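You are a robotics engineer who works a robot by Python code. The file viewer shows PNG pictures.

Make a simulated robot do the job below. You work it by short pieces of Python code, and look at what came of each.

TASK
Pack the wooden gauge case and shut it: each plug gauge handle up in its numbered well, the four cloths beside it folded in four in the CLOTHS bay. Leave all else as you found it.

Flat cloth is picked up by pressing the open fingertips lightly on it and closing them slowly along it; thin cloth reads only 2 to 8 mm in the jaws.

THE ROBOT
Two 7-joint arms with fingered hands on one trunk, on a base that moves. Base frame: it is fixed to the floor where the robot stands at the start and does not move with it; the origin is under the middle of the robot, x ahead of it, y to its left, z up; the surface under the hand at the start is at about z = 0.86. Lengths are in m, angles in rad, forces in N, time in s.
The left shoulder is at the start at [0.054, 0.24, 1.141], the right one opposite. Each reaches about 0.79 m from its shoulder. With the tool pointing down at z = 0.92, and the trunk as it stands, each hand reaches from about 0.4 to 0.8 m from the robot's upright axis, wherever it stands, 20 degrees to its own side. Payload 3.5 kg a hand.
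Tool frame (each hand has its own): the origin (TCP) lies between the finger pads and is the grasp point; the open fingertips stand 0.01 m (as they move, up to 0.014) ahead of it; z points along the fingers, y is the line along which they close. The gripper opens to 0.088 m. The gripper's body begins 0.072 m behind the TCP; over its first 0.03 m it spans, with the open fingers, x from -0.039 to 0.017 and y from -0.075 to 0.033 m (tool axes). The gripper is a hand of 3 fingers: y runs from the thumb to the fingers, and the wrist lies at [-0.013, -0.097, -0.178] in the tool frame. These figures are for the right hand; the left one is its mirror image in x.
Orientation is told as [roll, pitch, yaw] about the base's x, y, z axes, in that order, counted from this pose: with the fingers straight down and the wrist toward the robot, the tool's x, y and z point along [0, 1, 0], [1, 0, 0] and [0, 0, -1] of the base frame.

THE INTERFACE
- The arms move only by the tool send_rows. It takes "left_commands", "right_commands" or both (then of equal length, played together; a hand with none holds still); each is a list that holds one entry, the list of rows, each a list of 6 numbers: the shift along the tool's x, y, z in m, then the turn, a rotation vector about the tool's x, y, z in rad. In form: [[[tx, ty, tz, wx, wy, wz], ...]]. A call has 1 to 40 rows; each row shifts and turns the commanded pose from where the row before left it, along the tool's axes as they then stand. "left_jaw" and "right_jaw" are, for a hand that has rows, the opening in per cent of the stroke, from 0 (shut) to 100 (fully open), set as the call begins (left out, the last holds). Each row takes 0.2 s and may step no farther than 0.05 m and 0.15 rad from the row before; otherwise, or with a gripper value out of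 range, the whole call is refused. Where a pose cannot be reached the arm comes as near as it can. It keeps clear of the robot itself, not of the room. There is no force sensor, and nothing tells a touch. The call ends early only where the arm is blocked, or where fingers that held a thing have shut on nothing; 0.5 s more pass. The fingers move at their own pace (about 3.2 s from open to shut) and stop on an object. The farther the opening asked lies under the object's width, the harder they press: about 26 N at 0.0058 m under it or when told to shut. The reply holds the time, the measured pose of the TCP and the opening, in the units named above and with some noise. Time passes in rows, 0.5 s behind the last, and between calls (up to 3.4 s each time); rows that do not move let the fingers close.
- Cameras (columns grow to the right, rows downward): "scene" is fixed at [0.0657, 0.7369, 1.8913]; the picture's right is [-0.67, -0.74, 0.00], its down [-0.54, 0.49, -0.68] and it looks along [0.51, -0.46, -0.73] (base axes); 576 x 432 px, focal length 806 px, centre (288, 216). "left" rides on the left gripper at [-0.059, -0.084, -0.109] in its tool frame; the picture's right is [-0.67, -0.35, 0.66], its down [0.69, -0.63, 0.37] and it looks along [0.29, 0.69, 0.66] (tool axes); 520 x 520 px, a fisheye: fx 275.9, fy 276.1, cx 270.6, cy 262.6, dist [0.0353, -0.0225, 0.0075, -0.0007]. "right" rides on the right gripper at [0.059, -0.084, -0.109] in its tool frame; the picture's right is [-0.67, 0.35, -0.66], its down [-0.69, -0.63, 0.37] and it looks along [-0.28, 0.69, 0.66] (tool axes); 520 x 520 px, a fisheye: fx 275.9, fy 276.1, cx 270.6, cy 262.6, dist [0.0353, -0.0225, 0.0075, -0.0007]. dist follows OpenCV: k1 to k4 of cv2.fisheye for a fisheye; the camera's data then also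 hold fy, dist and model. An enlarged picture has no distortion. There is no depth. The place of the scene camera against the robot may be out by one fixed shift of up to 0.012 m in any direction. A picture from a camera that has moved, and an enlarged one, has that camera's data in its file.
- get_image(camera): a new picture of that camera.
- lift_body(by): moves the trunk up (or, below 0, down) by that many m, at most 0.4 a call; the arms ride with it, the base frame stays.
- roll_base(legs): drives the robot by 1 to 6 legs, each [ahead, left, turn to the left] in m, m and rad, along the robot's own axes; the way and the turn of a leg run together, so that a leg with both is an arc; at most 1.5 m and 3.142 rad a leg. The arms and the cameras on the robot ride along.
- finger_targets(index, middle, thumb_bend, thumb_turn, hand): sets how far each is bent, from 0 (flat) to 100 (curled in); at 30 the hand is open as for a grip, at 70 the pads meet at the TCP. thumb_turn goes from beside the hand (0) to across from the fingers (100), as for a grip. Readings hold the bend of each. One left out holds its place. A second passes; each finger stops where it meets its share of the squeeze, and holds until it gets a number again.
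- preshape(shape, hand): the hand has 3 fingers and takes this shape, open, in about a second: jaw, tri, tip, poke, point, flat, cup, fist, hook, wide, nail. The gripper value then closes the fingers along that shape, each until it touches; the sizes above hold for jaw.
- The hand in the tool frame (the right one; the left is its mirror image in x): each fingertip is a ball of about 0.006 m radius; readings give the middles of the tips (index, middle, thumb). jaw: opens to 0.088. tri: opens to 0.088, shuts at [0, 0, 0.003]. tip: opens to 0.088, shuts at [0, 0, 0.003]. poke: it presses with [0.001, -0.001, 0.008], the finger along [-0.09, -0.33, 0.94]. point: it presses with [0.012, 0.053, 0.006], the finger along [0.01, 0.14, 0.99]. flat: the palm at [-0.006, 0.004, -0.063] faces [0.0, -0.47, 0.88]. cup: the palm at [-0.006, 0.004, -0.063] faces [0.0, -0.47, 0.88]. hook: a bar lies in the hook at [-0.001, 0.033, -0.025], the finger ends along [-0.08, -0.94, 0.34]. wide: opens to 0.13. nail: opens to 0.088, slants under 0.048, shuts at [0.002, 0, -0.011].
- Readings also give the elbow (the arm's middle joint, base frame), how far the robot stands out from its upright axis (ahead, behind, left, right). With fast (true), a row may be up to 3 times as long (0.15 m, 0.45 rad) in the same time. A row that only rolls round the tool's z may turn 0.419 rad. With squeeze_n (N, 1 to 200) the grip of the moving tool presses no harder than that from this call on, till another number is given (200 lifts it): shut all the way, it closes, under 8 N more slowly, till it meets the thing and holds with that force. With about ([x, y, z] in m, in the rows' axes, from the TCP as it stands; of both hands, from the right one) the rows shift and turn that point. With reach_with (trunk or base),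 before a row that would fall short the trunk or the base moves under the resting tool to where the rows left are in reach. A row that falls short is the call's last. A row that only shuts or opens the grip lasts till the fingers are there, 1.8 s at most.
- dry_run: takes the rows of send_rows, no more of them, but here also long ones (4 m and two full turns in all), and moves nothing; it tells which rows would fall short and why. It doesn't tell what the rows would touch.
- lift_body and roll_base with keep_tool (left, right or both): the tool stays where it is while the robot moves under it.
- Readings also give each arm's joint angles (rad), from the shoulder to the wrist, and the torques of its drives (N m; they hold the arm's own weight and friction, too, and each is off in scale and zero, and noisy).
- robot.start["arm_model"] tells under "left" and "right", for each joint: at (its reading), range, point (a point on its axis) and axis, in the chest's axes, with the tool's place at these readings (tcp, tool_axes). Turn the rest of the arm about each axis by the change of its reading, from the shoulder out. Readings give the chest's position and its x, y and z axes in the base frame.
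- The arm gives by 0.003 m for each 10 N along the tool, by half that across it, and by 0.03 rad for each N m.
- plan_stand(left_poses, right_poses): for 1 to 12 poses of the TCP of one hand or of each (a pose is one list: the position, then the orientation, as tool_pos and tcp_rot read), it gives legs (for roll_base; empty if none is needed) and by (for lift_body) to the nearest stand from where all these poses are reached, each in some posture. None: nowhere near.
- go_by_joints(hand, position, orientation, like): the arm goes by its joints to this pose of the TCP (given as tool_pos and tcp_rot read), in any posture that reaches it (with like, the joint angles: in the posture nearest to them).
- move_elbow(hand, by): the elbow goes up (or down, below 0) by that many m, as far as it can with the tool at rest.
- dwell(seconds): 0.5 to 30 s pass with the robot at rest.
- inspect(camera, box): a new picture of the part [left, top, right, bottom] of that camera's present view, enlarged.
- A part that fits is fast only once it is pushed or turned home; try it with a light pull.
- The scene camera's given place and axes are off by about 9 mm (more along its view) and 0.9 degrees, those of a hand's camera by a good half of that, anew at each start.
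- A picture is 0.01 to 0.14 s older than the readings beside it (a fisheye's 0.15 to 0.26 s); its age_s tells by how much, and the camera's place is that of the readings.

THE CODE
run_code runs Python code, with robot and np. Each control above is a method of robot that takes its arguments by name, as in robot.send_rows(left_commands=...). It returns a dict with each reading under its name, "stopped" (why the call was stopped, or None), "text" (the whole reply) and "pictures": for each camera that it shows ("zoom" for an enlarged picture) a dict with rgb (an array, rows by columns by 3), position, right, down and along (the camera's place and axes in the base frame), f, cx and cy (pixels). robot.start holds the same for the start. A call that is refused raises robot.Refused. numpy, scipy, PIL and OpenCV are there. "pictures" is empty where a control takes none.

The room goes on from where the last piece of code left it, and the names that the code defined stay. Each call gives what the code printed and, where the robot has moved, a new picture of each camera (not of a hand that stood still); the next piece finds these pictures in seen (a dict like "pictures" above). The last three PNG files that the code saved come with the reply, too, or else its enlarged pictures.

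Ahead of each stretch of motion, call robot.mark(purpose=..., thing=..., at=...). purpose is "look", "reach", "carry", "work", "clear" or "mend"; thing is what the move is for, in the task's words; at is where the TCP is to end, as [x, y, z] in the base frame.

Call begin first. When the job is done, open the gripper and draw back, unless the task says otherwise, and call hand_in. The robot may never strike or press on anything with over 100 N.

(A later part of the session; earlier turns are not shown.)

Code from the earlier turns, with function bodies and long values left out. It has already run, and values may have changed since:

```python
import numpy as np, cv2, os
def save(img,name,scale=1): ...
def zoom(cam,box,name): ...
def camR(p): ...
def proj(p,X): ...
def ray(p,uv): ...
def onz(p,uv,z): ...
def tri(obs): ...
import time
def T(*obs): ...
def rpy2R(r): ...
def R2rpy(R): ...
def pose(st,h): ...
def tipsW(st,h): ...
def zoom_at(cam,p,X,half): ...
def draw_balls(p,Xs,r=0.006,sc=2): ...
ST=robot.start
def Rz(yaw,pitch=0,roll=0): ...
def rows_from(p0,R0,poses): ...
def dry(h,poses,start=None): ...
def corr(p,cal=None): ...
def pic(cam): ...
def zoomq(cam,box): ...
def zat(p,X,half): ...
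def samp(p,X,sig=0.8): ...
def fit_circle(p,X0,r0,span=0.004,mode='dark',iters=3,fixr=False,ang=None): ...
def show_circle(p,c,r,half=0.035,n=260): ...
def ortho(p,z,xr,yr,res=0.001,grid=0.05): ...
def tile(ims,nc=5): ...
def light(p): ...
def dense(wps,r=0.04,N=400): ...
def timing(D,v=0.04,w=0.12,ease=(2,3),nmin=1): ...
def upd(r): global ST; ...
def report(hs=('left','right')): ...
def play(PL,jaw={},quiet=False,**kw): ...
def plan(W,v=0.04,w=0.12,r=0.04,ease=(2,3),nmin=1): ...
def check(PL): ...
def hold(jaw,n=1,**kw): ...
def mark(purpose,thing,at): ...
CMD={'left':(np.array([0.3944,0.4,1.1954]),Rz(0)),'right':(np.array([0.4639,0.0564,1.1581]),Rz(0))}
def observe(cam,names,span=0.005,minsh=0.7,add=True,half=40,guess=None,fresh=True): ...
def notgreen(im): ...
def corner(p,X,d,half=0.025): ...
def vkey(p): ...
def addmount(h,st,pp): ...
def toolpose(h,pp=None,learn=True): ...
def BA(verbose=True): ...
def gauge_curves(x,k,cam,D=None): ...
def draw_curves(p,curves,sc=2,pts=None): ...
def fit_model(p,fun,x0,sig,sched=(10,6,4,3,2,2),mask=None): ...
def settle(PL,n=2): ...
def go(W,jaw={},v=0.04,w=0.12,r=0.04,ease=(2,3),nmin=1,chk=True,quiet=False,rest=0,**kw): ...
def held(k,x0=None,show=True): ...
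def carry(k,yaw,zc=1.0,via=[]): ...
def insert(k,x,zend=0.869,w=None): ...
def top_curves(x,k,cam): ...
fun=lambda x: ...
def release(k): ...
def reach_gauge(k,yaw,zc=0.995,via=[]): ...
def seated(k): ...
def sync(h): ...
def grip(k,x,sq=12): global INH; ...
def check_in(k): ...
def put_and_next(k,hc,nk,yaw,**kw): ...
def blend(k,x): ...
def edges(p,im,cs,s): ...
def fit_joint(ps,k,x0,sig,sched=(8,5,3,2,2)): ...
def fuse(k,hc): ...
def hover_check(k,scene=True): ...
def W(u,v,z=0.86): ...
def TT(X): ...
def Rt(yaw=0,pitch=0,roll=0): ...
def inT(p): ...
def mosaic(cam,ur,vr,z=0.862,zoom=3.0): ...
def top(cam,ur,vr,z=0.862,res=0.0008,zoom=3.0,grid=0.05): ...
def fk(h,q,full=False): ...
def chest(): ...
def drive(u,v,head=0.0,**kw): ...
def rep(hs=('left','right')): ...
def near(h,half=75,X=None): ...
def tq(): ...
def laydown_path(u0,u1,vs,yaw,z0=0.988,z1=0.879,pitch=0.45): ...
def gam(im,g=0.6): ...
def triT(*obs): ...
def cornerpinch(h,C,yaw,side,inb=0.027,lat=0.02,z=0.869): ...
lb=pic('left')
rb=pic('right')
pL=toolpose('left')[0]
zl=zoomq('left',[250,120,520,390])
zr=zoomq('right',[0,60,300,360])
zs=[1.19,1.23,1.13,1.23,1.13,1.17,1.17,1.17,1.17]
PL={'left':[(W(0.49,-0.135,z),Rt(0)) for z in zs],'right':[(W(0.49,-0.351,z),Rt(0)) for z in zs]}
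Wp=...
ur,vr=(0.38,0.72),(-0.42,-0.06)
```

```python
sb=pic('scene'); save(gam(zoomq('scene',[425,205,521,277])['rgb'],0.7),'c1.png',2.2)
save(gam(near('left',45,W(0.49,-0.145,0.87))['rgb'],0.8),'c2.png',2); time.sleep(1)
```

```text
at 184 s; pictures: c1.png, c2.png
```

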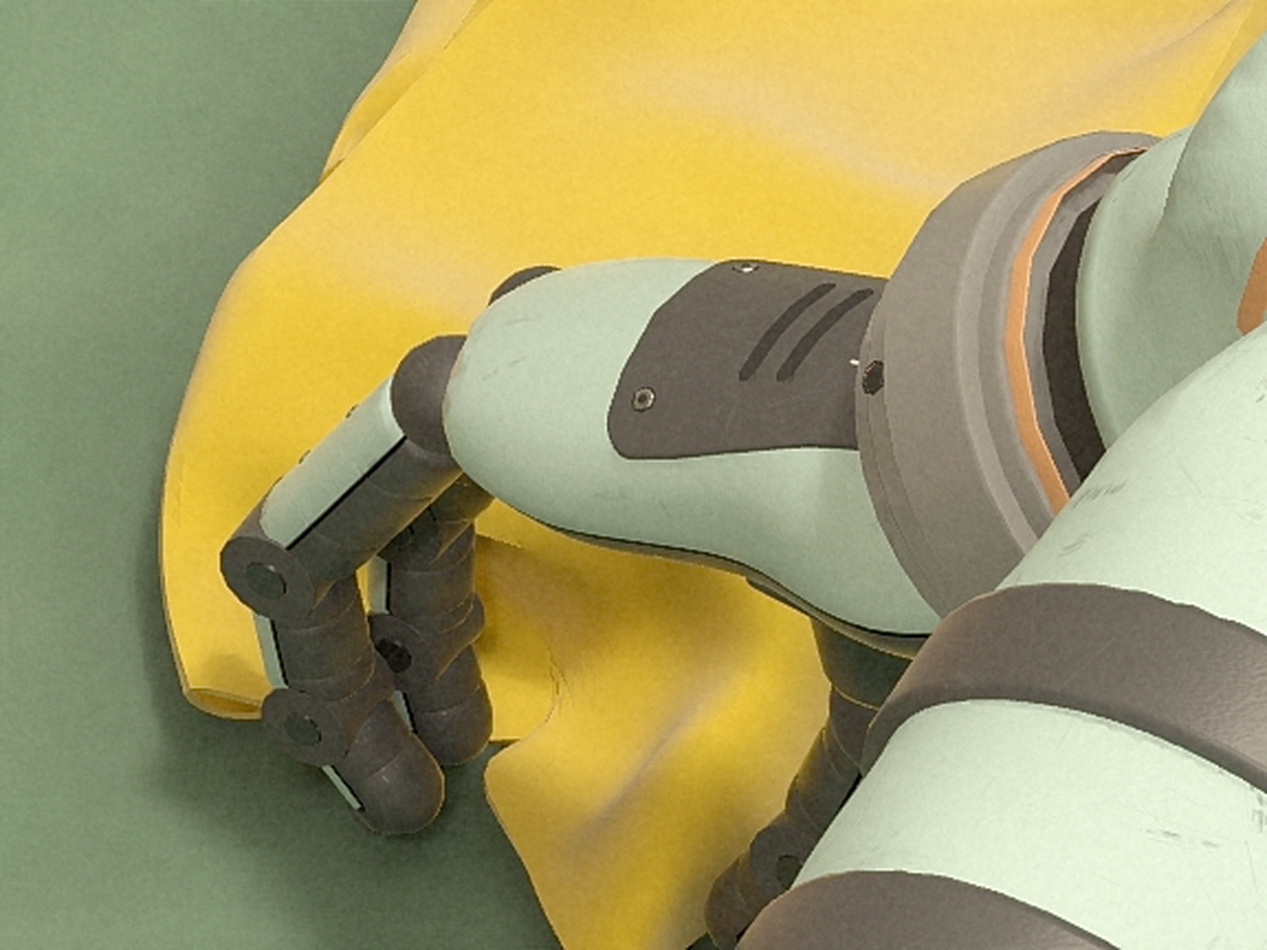

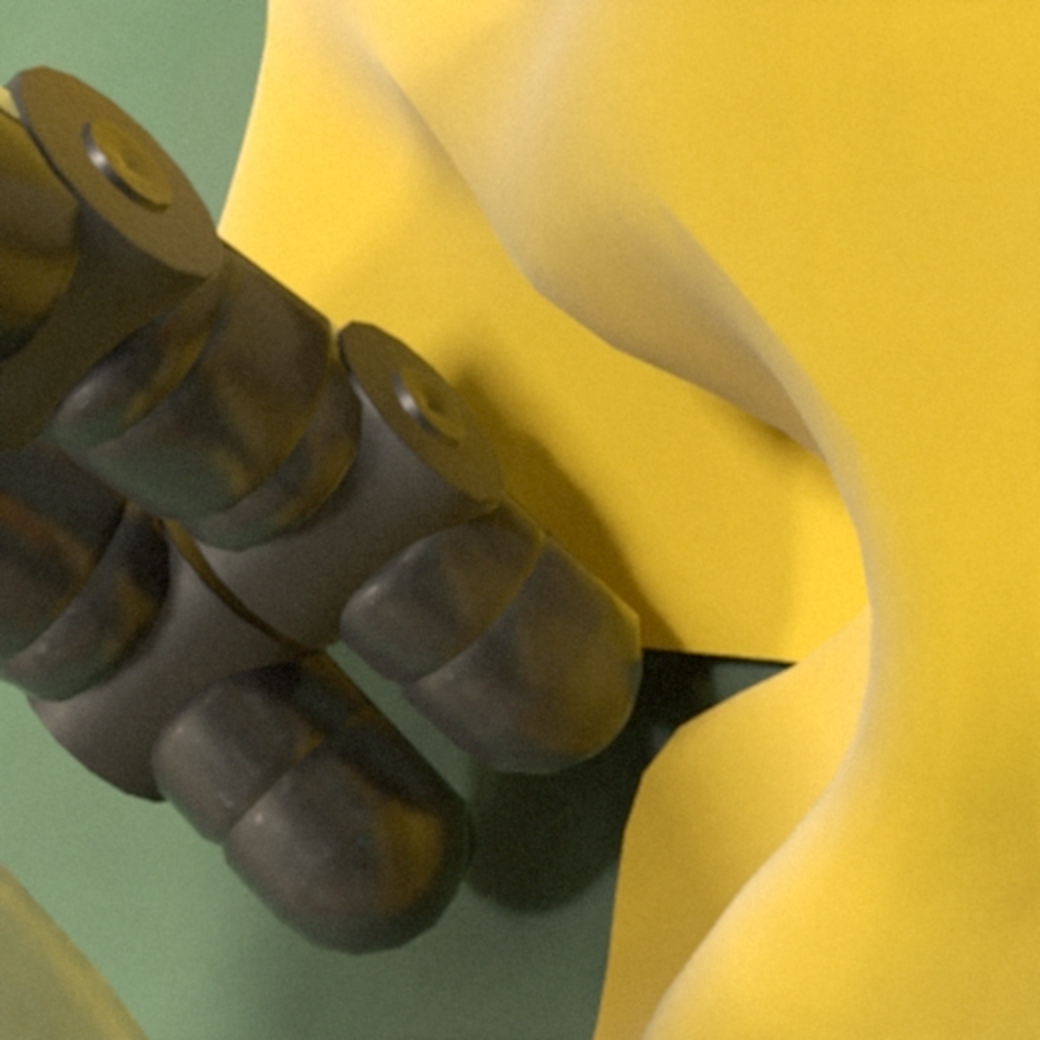

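```python
sync('left'); sync('right')
p=W(0.459,-0.134,0.869); mark('mend','yellow cloth',p)
play({'left':[(p,Rt(0))]*2},quiet=True)
hold({'left':0},6,squeeze_n=7,quiet=True)
mark('mend','yellow cloth',W(0.645,-0.135,0.885))
Wp={h:[(W(0.46,v,1.09),Rt(0),0.03),(W(0.55,v,0.99),Rt(0,0.1),0.03),(W(0.645,v,0.885),Rt(0,0.3))] for h,v in [('left',-0.135),('right',-0.35)]}
go(Wp,v=0.03,rest=1,quiet=True,squeeze_n=12,jaw={'left':0,'right':0}); rep()
save(tile([top('left',ur,vr,res=0.0006),top('right',ur,vr,res=0.0006)]),'c1.png')
save(tile([gam(near('left',130,W(0.6,-0.17,0.87))['rgb'],0.8),gam(near('right',70,W(0.6,-0.17,0.87))['rgb'],0.8)]),'c2.png',1.7); time.sleep(1)
```

```text
left T [ 0.6447 -0.1351  0.8852] cmd [ 0.645 -0.135  0.885] rpy [0.002 0.3   0.   ] open 0.0 elbowT [0.4  0.07 1.02] q [1.086, 0.569, -0.663, 1.48, 1.424, -2.0, 1.457]
right T [ 0.6453 -0.3502  0.8841] cmd [ 0.645 -0.35   0.885] rpy [-0.002  0.3    0.002] open 0.0 elbowT [ 0.44 -0.56  1.22] q [1.864, 0.682, -1.916, 1.431, -1.866, 1.042, -2.236]
at 192 s; pictures: scene, right, left, c1.png, c2.png
```

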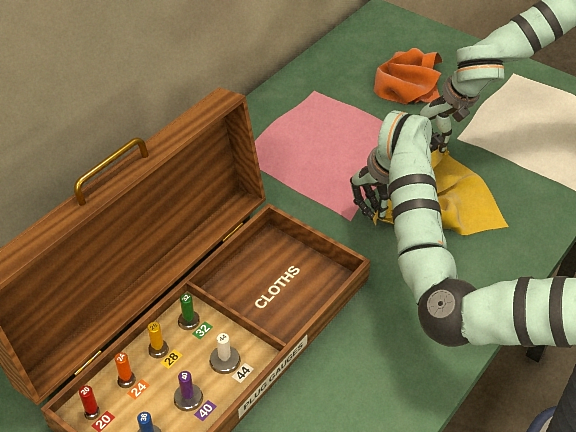

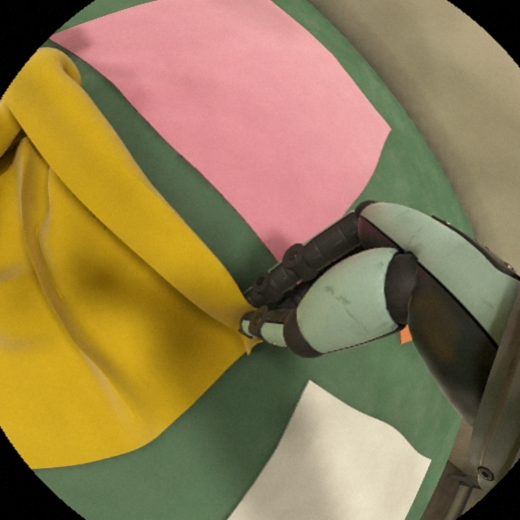

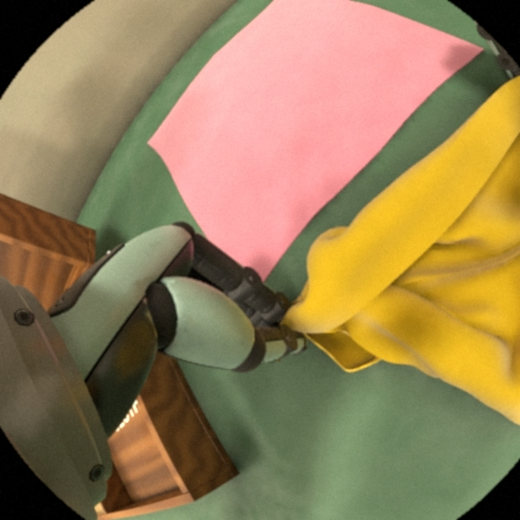

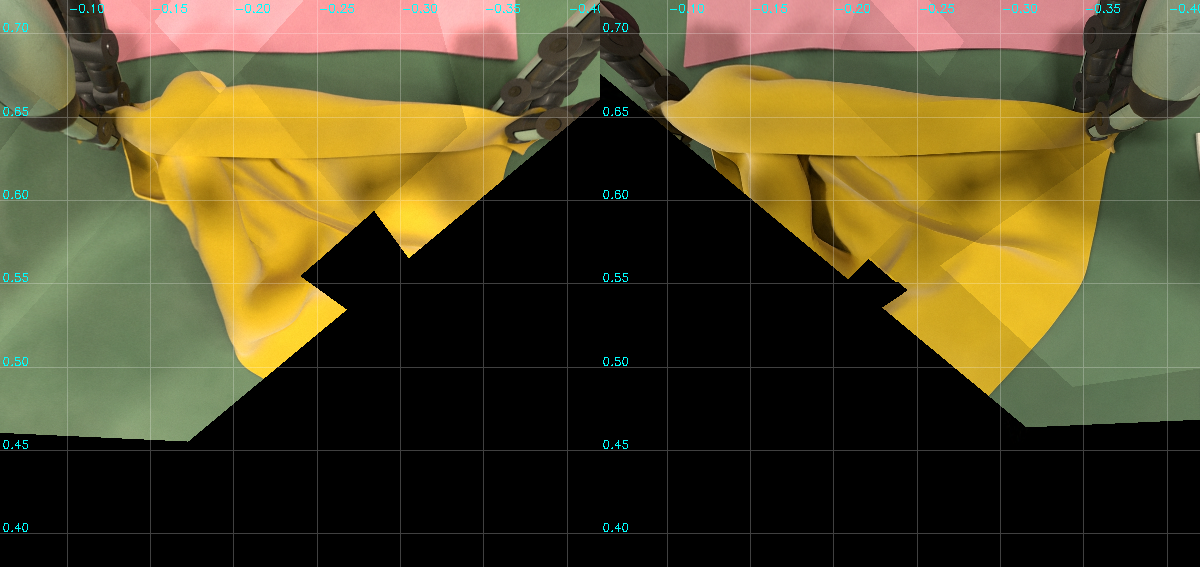

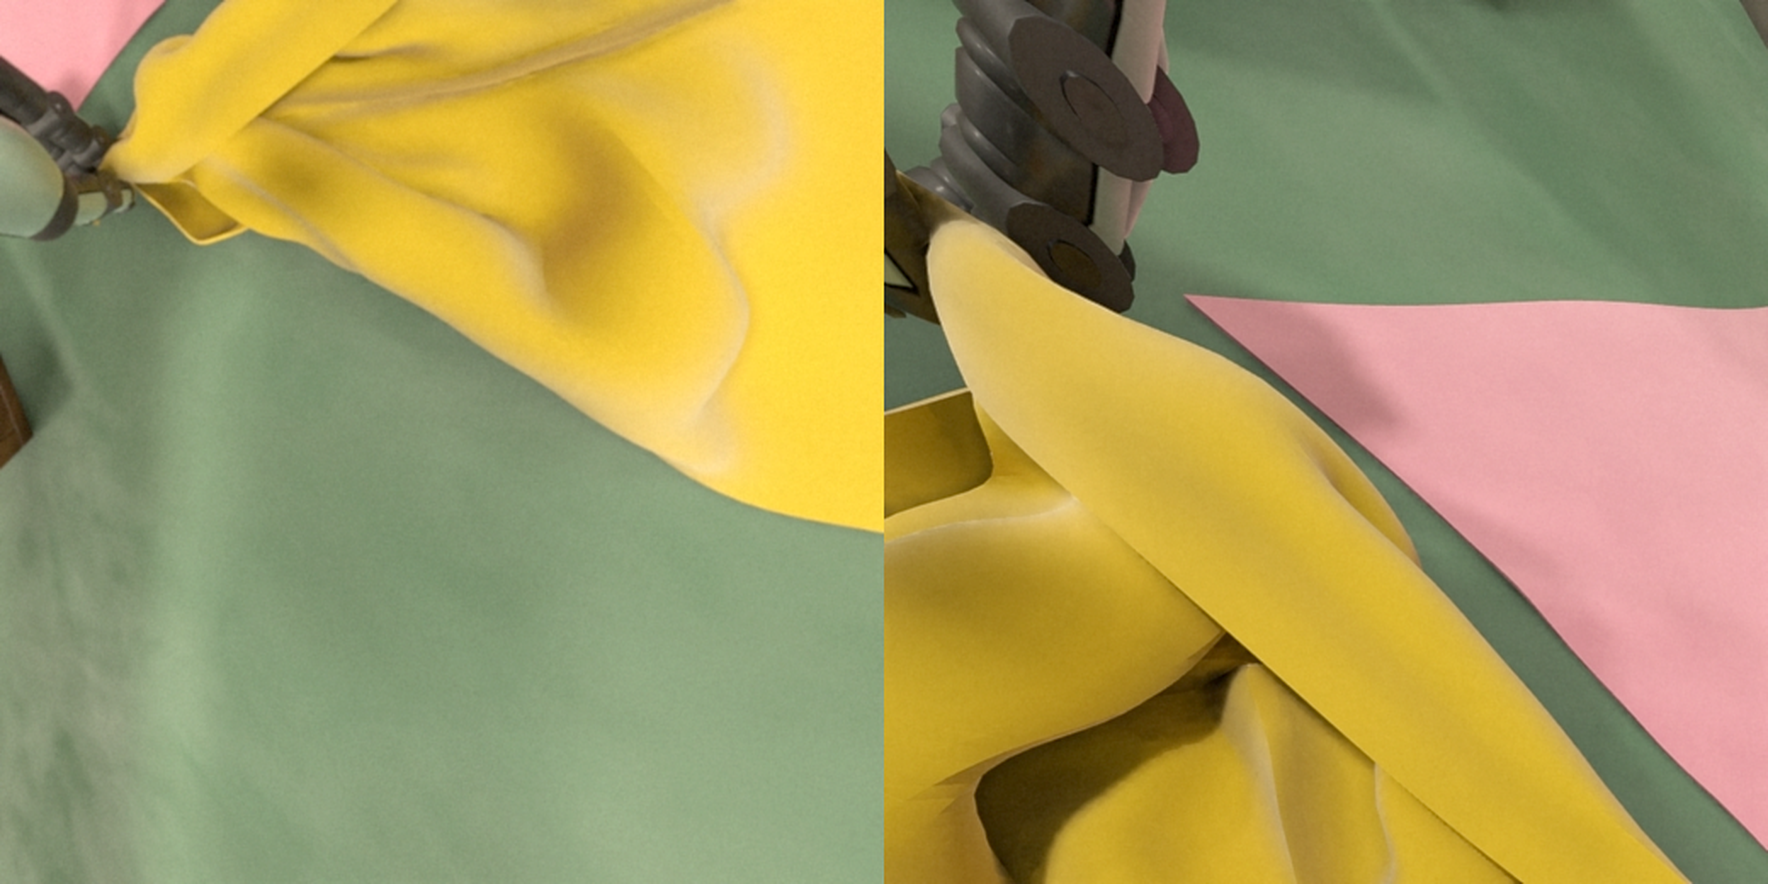

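```python
sb=pic('scene'); print(onz(inT(sb),(508,231),0.861).round(3))
sync('right'); pR=CMD['right']
mark('mend','yellow cloth',W(0.465,-0.26,0.93))
hold({'right':40},1,quiet=True)
go({'right':[(pR[0]+[0,0,0.05],pR[1],0.03),(W(0.465,-0.265,0.93),Rt(-0.1))]},rest=2,quiet=True); rep(['right'])
ur,vr=(0.38,0.72),(-0.42,-0.06)
save(tile([top('right',ur,vr,res=0.0006),top('scene',ur,vr,res=0.0006)]),'c1.png'); time.sleep(1)
```

```text
[ 0.45  -0.259  0.861]
right T [ 0.4644 -0.2649  0.9301] cmd [ 0.465 -0.265  0.93 ] rpy [ 0.002  0.007 -0.103] open 0.0353 elbowT [ 0.42 -0.48  1.3 ] q [2.185, 0.506, -1.92, 2.187, -2.44, 1.461, -1.197]
at 196 s; pictures: scene, right, c1.png
```

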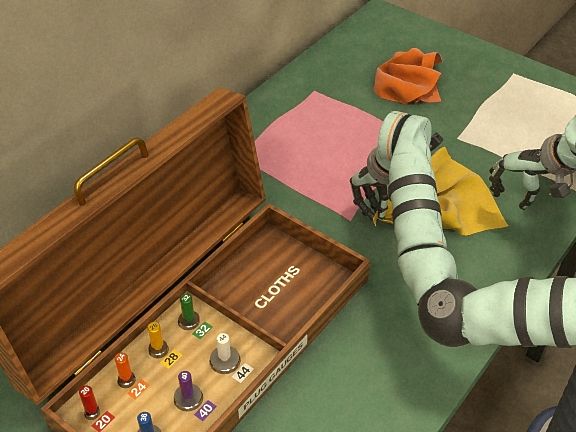

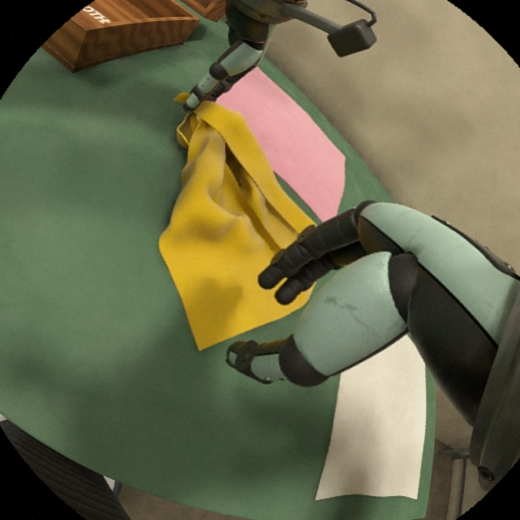

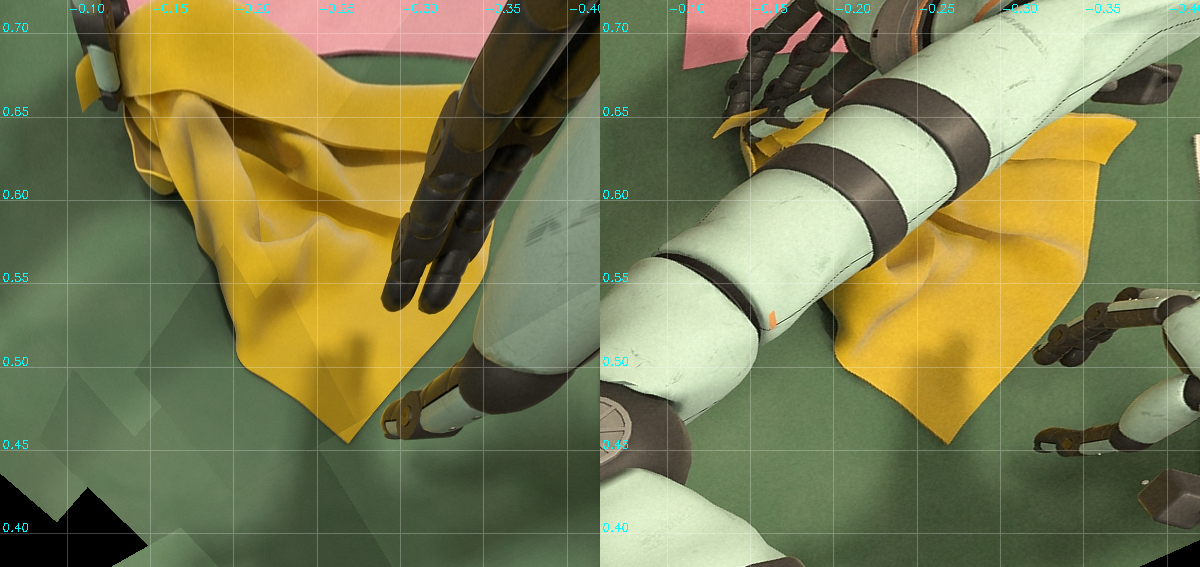

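```python
im0=gam(near('right',44,W(0.63,-0.17,0.88))['rgb'],0.6)
sync('right'); p=W(0.487,-0.267,0.869); R=Rt(-0.1); mark('mend','yellow cloth',p)
go({'right':[(p+[0,0,0.03],R,0.02),(p,R)]},v=0.025,ease=(2,4),rest=1,quiet=True)
hold({'right':0},7,squeeze_n=7,quiet=True); print(ST['right_fingertips'])
save(tile([im0,gam(near('right',44,W(0.63,-0.17,0.88))['rgb'],0.6)]),'c2.png',1.8); time.sleep(1)
```

```text
[[0.0035, -0.0003, 0.0021], [-0.0094, -0.0004, 0.0038], [0.0005, -0.0068, 0.0023]]
at 200 s; pictures: scene, right, c2.png
```

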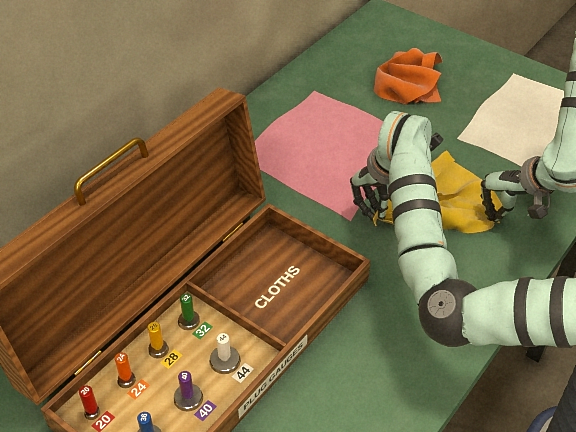

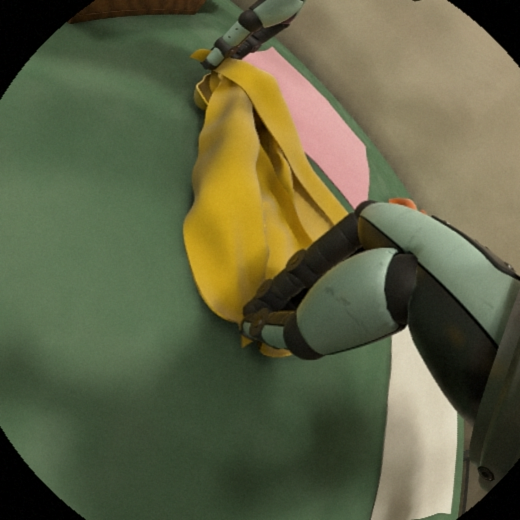

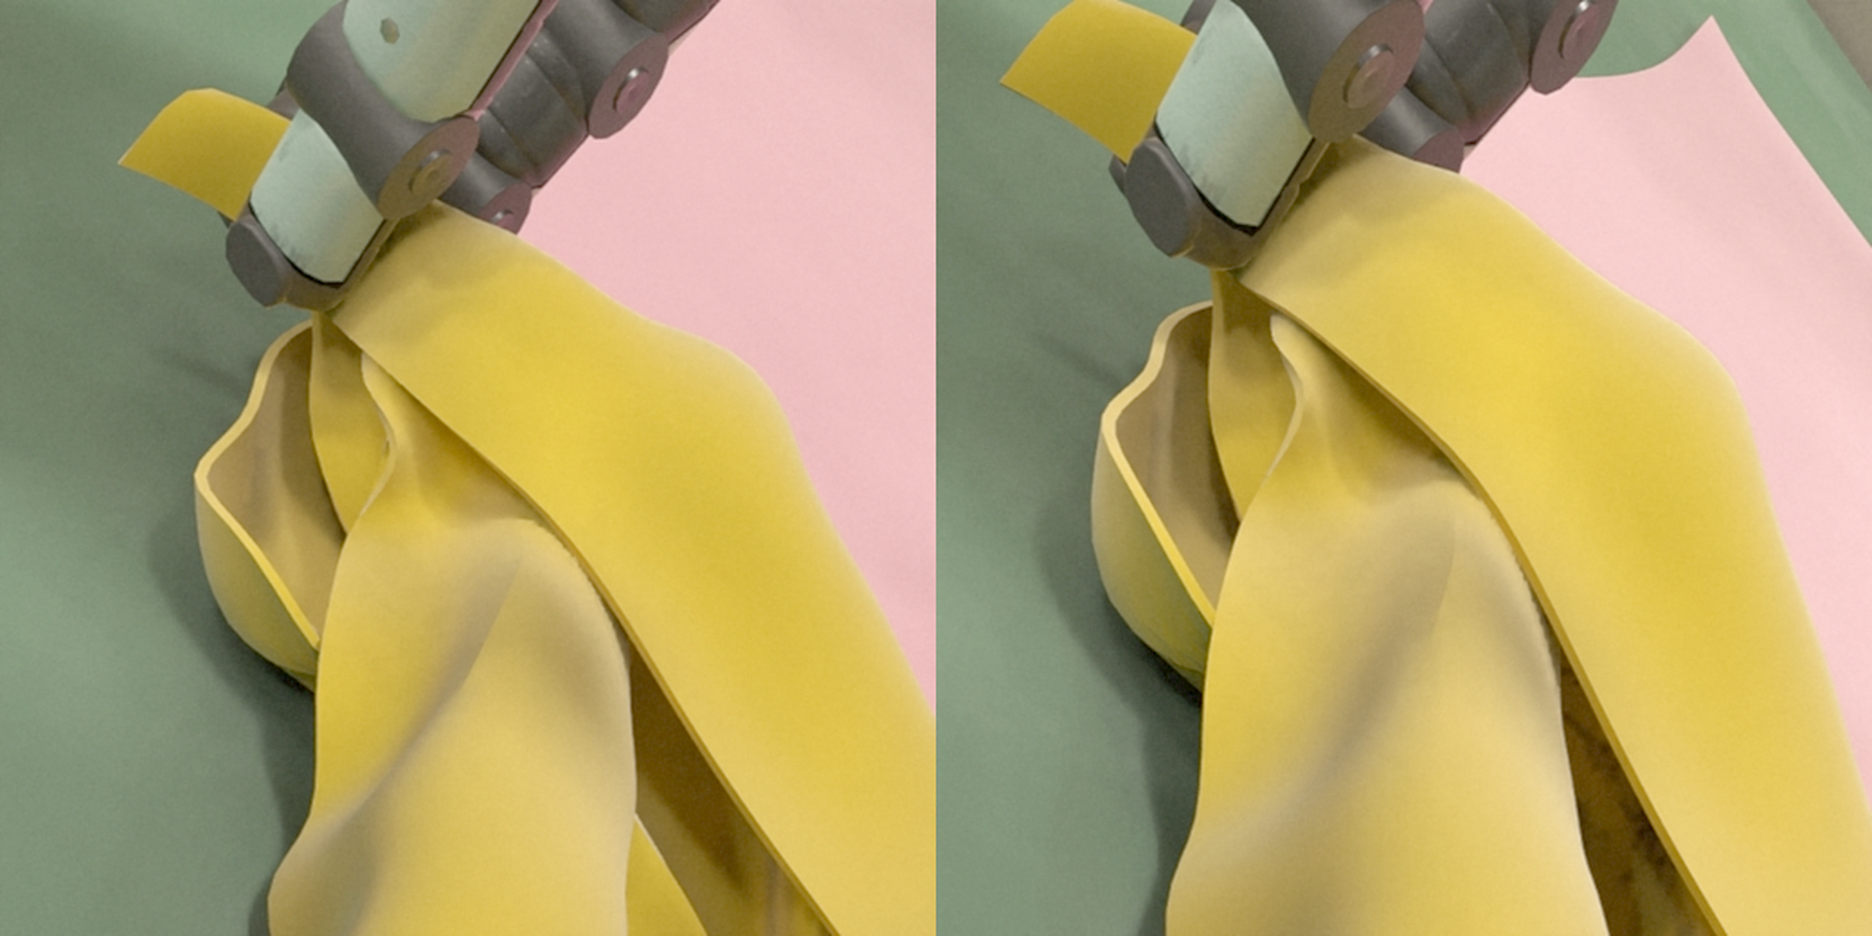

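```python
sync('right'); sync('left')
mark('mend','yellow cloth',W(0.454,-0.326,0.89))
go({'right':[(W(0.48,-0.275,0.888),Rt(0.0)),(W(0.454,-0.326,0.89),Rt(0.25))],'left':[(W(0.645,-0.135,0.892),Rt(0,0.3))]},v=0.012,rest=1,quiet=True,squeeze_n=20,jaw={'left':0,'right':0})
print(ST['left_fingertips'],ST['right_fingertips'])
save(tile([gam(near('right',60,W(0.61,-0.18,0.88))['rgb'],0.6),pic('right')['rgb'],pic('left')['rgb']]),'c2.png',1.3); time.sleep(1)
```

```text
[[-0.0042, 0.0006, 0.003], [0.0079, 0.0019, 0.0035], [0.0006, -0.0095, 0.0043]] [[0.0051, -0.0021, 0.0025], [-0.011, 0.0008, 0.0037], [-0.0024, 0.0002, 0.0009]]
at 206 s; pictures: scene, right, left
```

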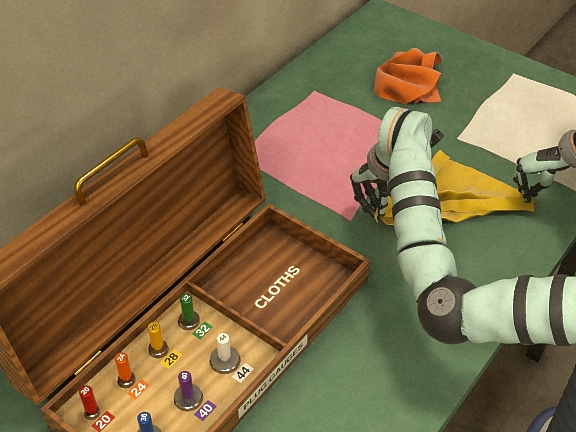

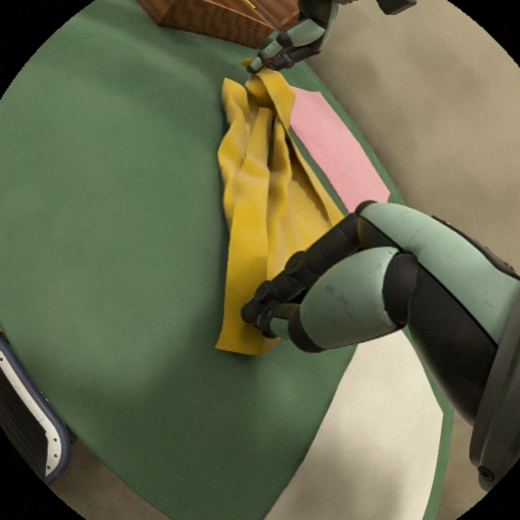

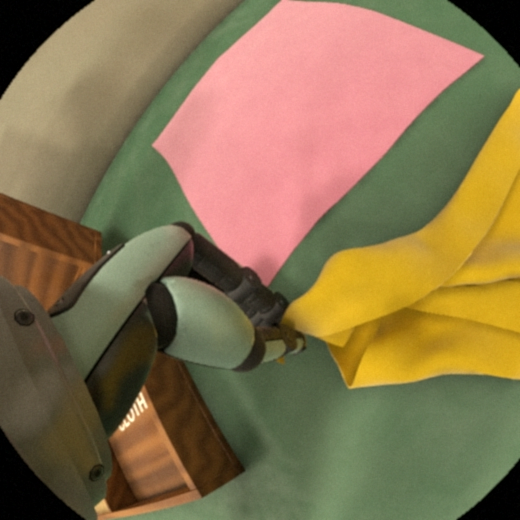

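```python
rb=pic('right'); lb=pic('left')
save(tile([gam(zat(rb,W(0.6,-0.19,0.88),50)['rgb'],0.6),gam(zat(lb,W(0.6,-0.17,0.87),90)['rgb'],0.7)]),'c2.png',1.8)
save(tile([top('left',ur,vr,res=0.0006),top('right',ur,vr,res=0.0006),top('scene',ur,vr,res=0.0006)]),'c1.png'); time.sleep(1)
```

```text
at 206 s; pictures: c2.png, c1.png
```

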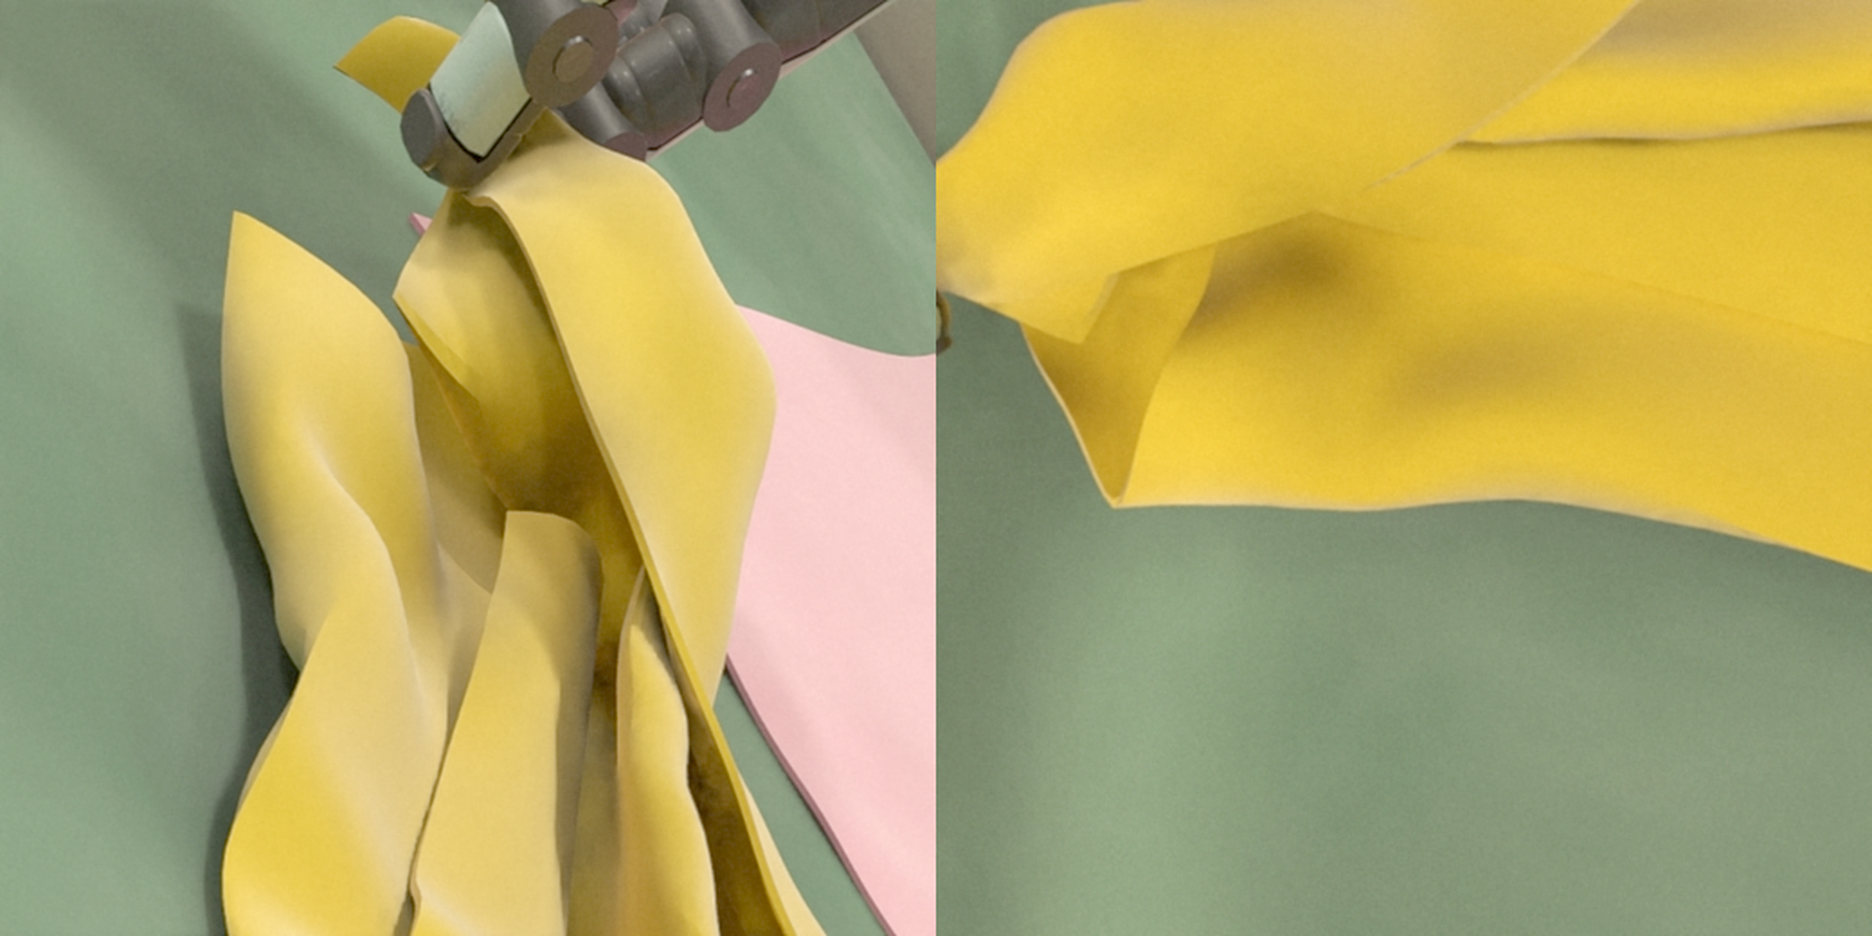

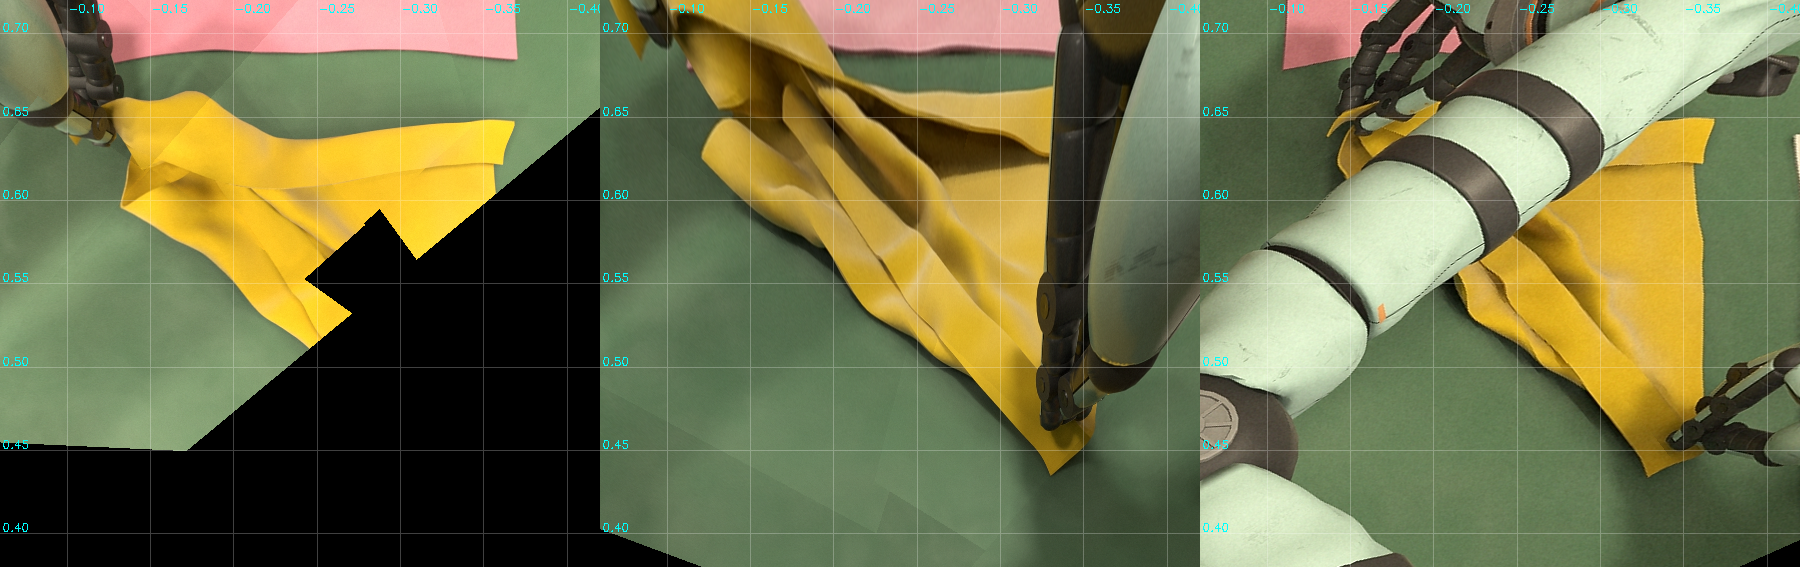

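```python
sync('right'); pR=CMD['right']; p=W(0.644,-0.346,0.869); R=Rt(0.05); mark('mend','yellow cloth',p)
go({'right':[(pR[0]+[0,0,0.03],pR[1],0.02),(p+[0,0,0.05],R,0.03),(p,R)]},v=0.035,ease=(2,4),rest=1,quiet=True,jaw={'right':32},squeeze_n=10)
print(ST['right_fingertips']); im0=near('right',90)['rgb']
hold({'right':0},6,squeeze_n=6,quiet=True); print(ST['right_fingertips'])
save(tile([im0,near('right',90)['rgb'],near('left',45,p)['rgb']]),'c2.png',1.3); time.sleep(1)
```

```text
[[0.0052, 0.0198, 0.0032], [-0.0086, 0.0198, 0.0038], [-0.0018, -0.0208, 0.0025]]
[[0.0056, 0.0005, 0.0026], [-0.0097, 0.0011, 0.004], [-0.0011, -0.0105, 0.0029]]
at 212 s; pictures: scene, right
```

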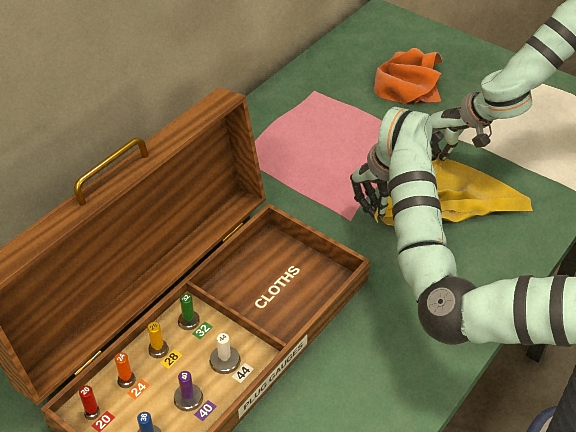

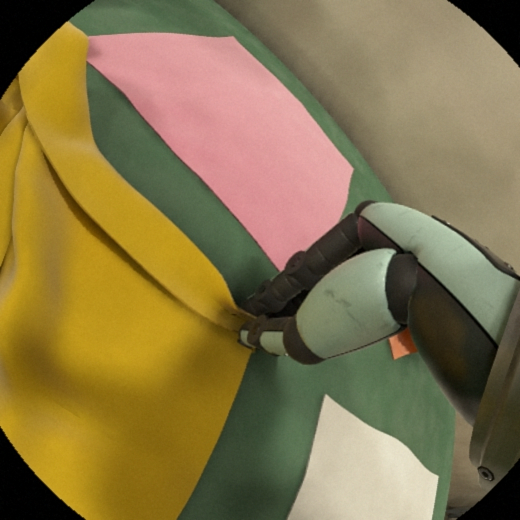

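```python
sync('right'); sync('left')
mark('mend','yellow cloth',W(0.52,-0.135,1.16))
go({'left':[(W(0.635,-0.135,0.96),Rt(0,0.2)),(W(0.52,-0.135,1.16),Rt(0))],'right':[(W(0.635,-0.348,0.95),Rt(0)),(W(0.52,-0.353,1.16),Rt(0))]},v=0.035,rest=4,squeeze_n=9,jaw={'left':0,'right':0},quiet=True); rep()
save(tile([pic('left')['rgb'],pic('right')['rgb']]),'c2.png',1.6); time.sleep(2)
```

```text
left T [ 0.5213 -0.1344  1.1599] cmd [ 0.52  -0.135  1.16 ] rpy [-0.002  0.011 -0.002] open 0.0 elbowT [0.39 0.14 1.22] q [1.655, 1.033, -0.735, 2.093, 2.244, -2.393, 2.215]
right T [ 0.5185 -0.3538  1.1573] cmd [ 0.52  -0.353  1.16 ] rpy [-0.002  0.002 -0.002] open 0.0 elbowT [ 0.29 -0.61  1.41] q [2.693, 1.056, -2.033, 2.073, -1.754, 1.239, -2.047]
at 215 s; pictures: scene, right, left, c2.png
```

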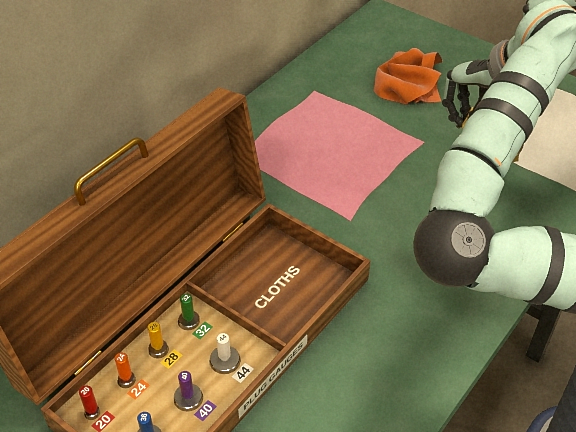

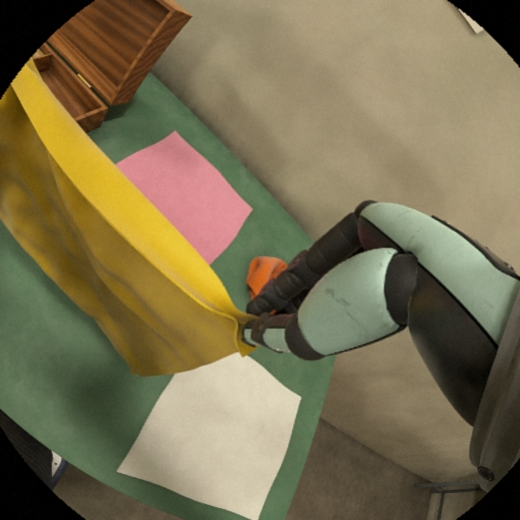

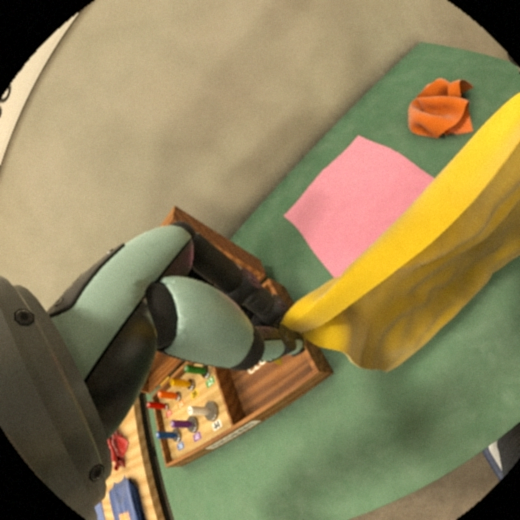

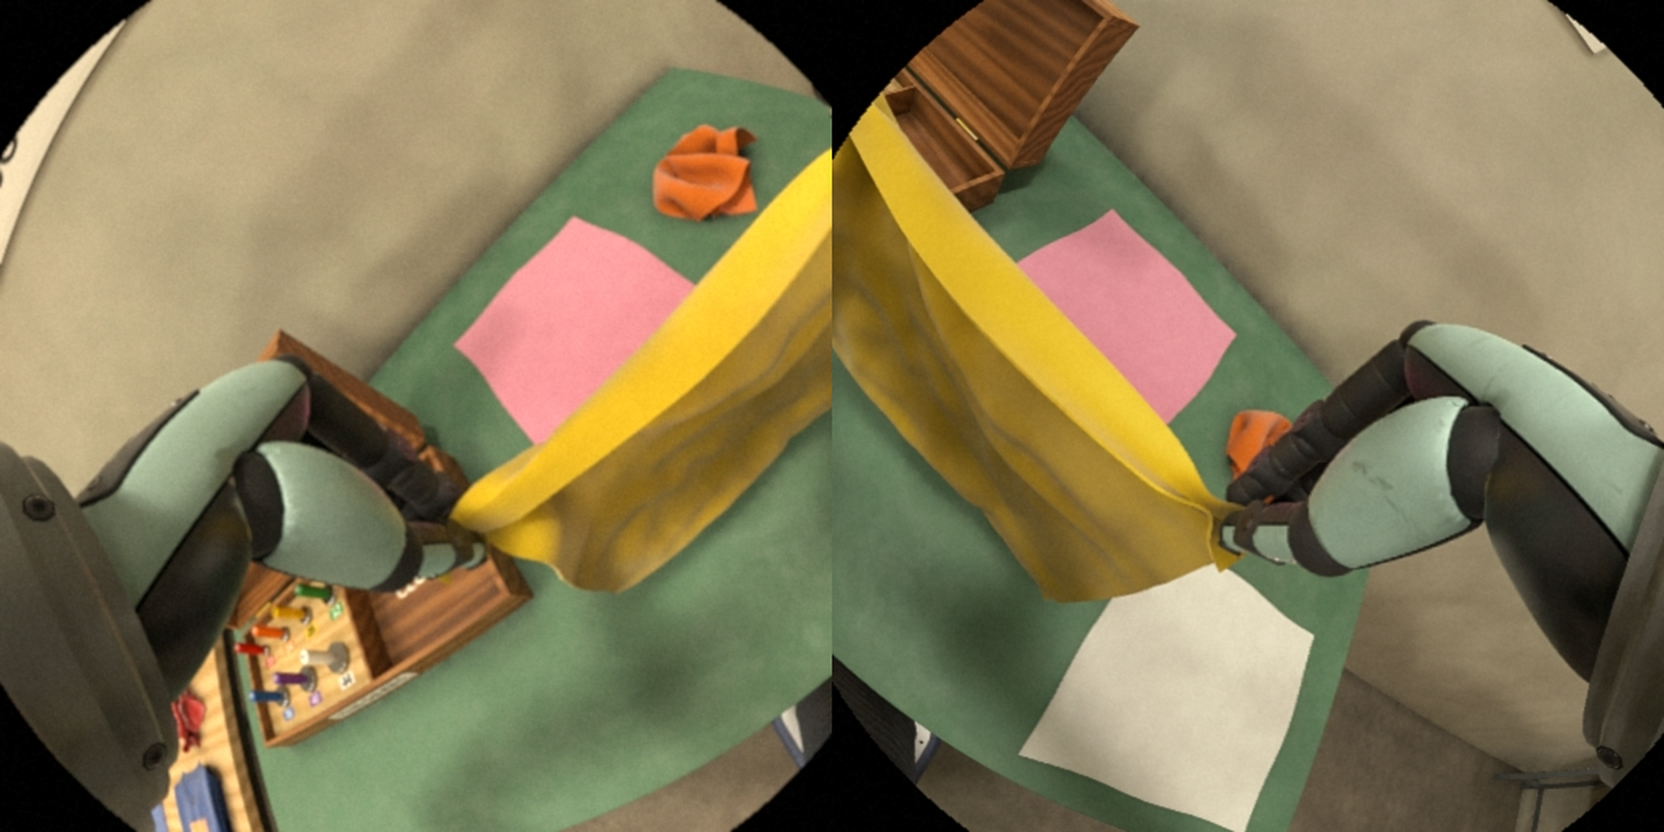

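```python
def onu(p,uv,u):
    q=inT(p); d=ray(q,uv); return q['position']+d*(u-q['position'][0])/d[0]
lb=pic('left'); rb=pic('right')
for u in (0.51,0.52,0.53): print(onu(lb,(386,370),u).round(3),onu(rb,(138,375),u).round(3))
sync('left'); sync('right')
mark('work','yellow cloth',W(0.62,-0.135,0.99))
Wp={h:[(W(0.435,v,1.155),Rt(0),0.02),(W(0.48,v,1.115),Rt(0),0.02),(W(0.625,v,0.995),Rt(0))] for h,v in [('left',-0.135),('right',-0.353)]}
go(Wp,v=0.02,rest=2,quiet=True); rep()
save(tile([top('left',ur,vr,res=0.0006),top('right',ur,vr,res=0.0006),top('scene',ur,vr,res=0.0006)]),'c1.png'); time.sleep(2)
```

```text
[ 0.51  -0.122  0.972] [ 0.51  -0.377  0.869]
[ 0.52  -0.111  0.927] [ 0.52  -0.388  0.813]
[ 0.53  -0.1    0.881] [ 0.53  -0.399  0.758]
left T [ 0.6259 -0.1349  0.9961] cmd [ 0.625 -0.135  0.995] rpy [ 0.003 -0.005  0.   ] open 0.0 elbowT [0.4  0.1  1.05] q [1.143, 0.719, -0.628, 1.874, 1.442, -2.136, 1.712]
right T [ 0.6254 -0.3529  0.9951] cmd [ 0.625 -0.353  0.995] rpy [-0.    -0.002 -0.002] open 0.0 elbowT [ 0.4  -0.59  1.31] q [2.166, 0.86, -2.002, 1.838, -2.171, 1.056, -1.826]
at 221 s; pictures: scene, right, left, c1.png
```

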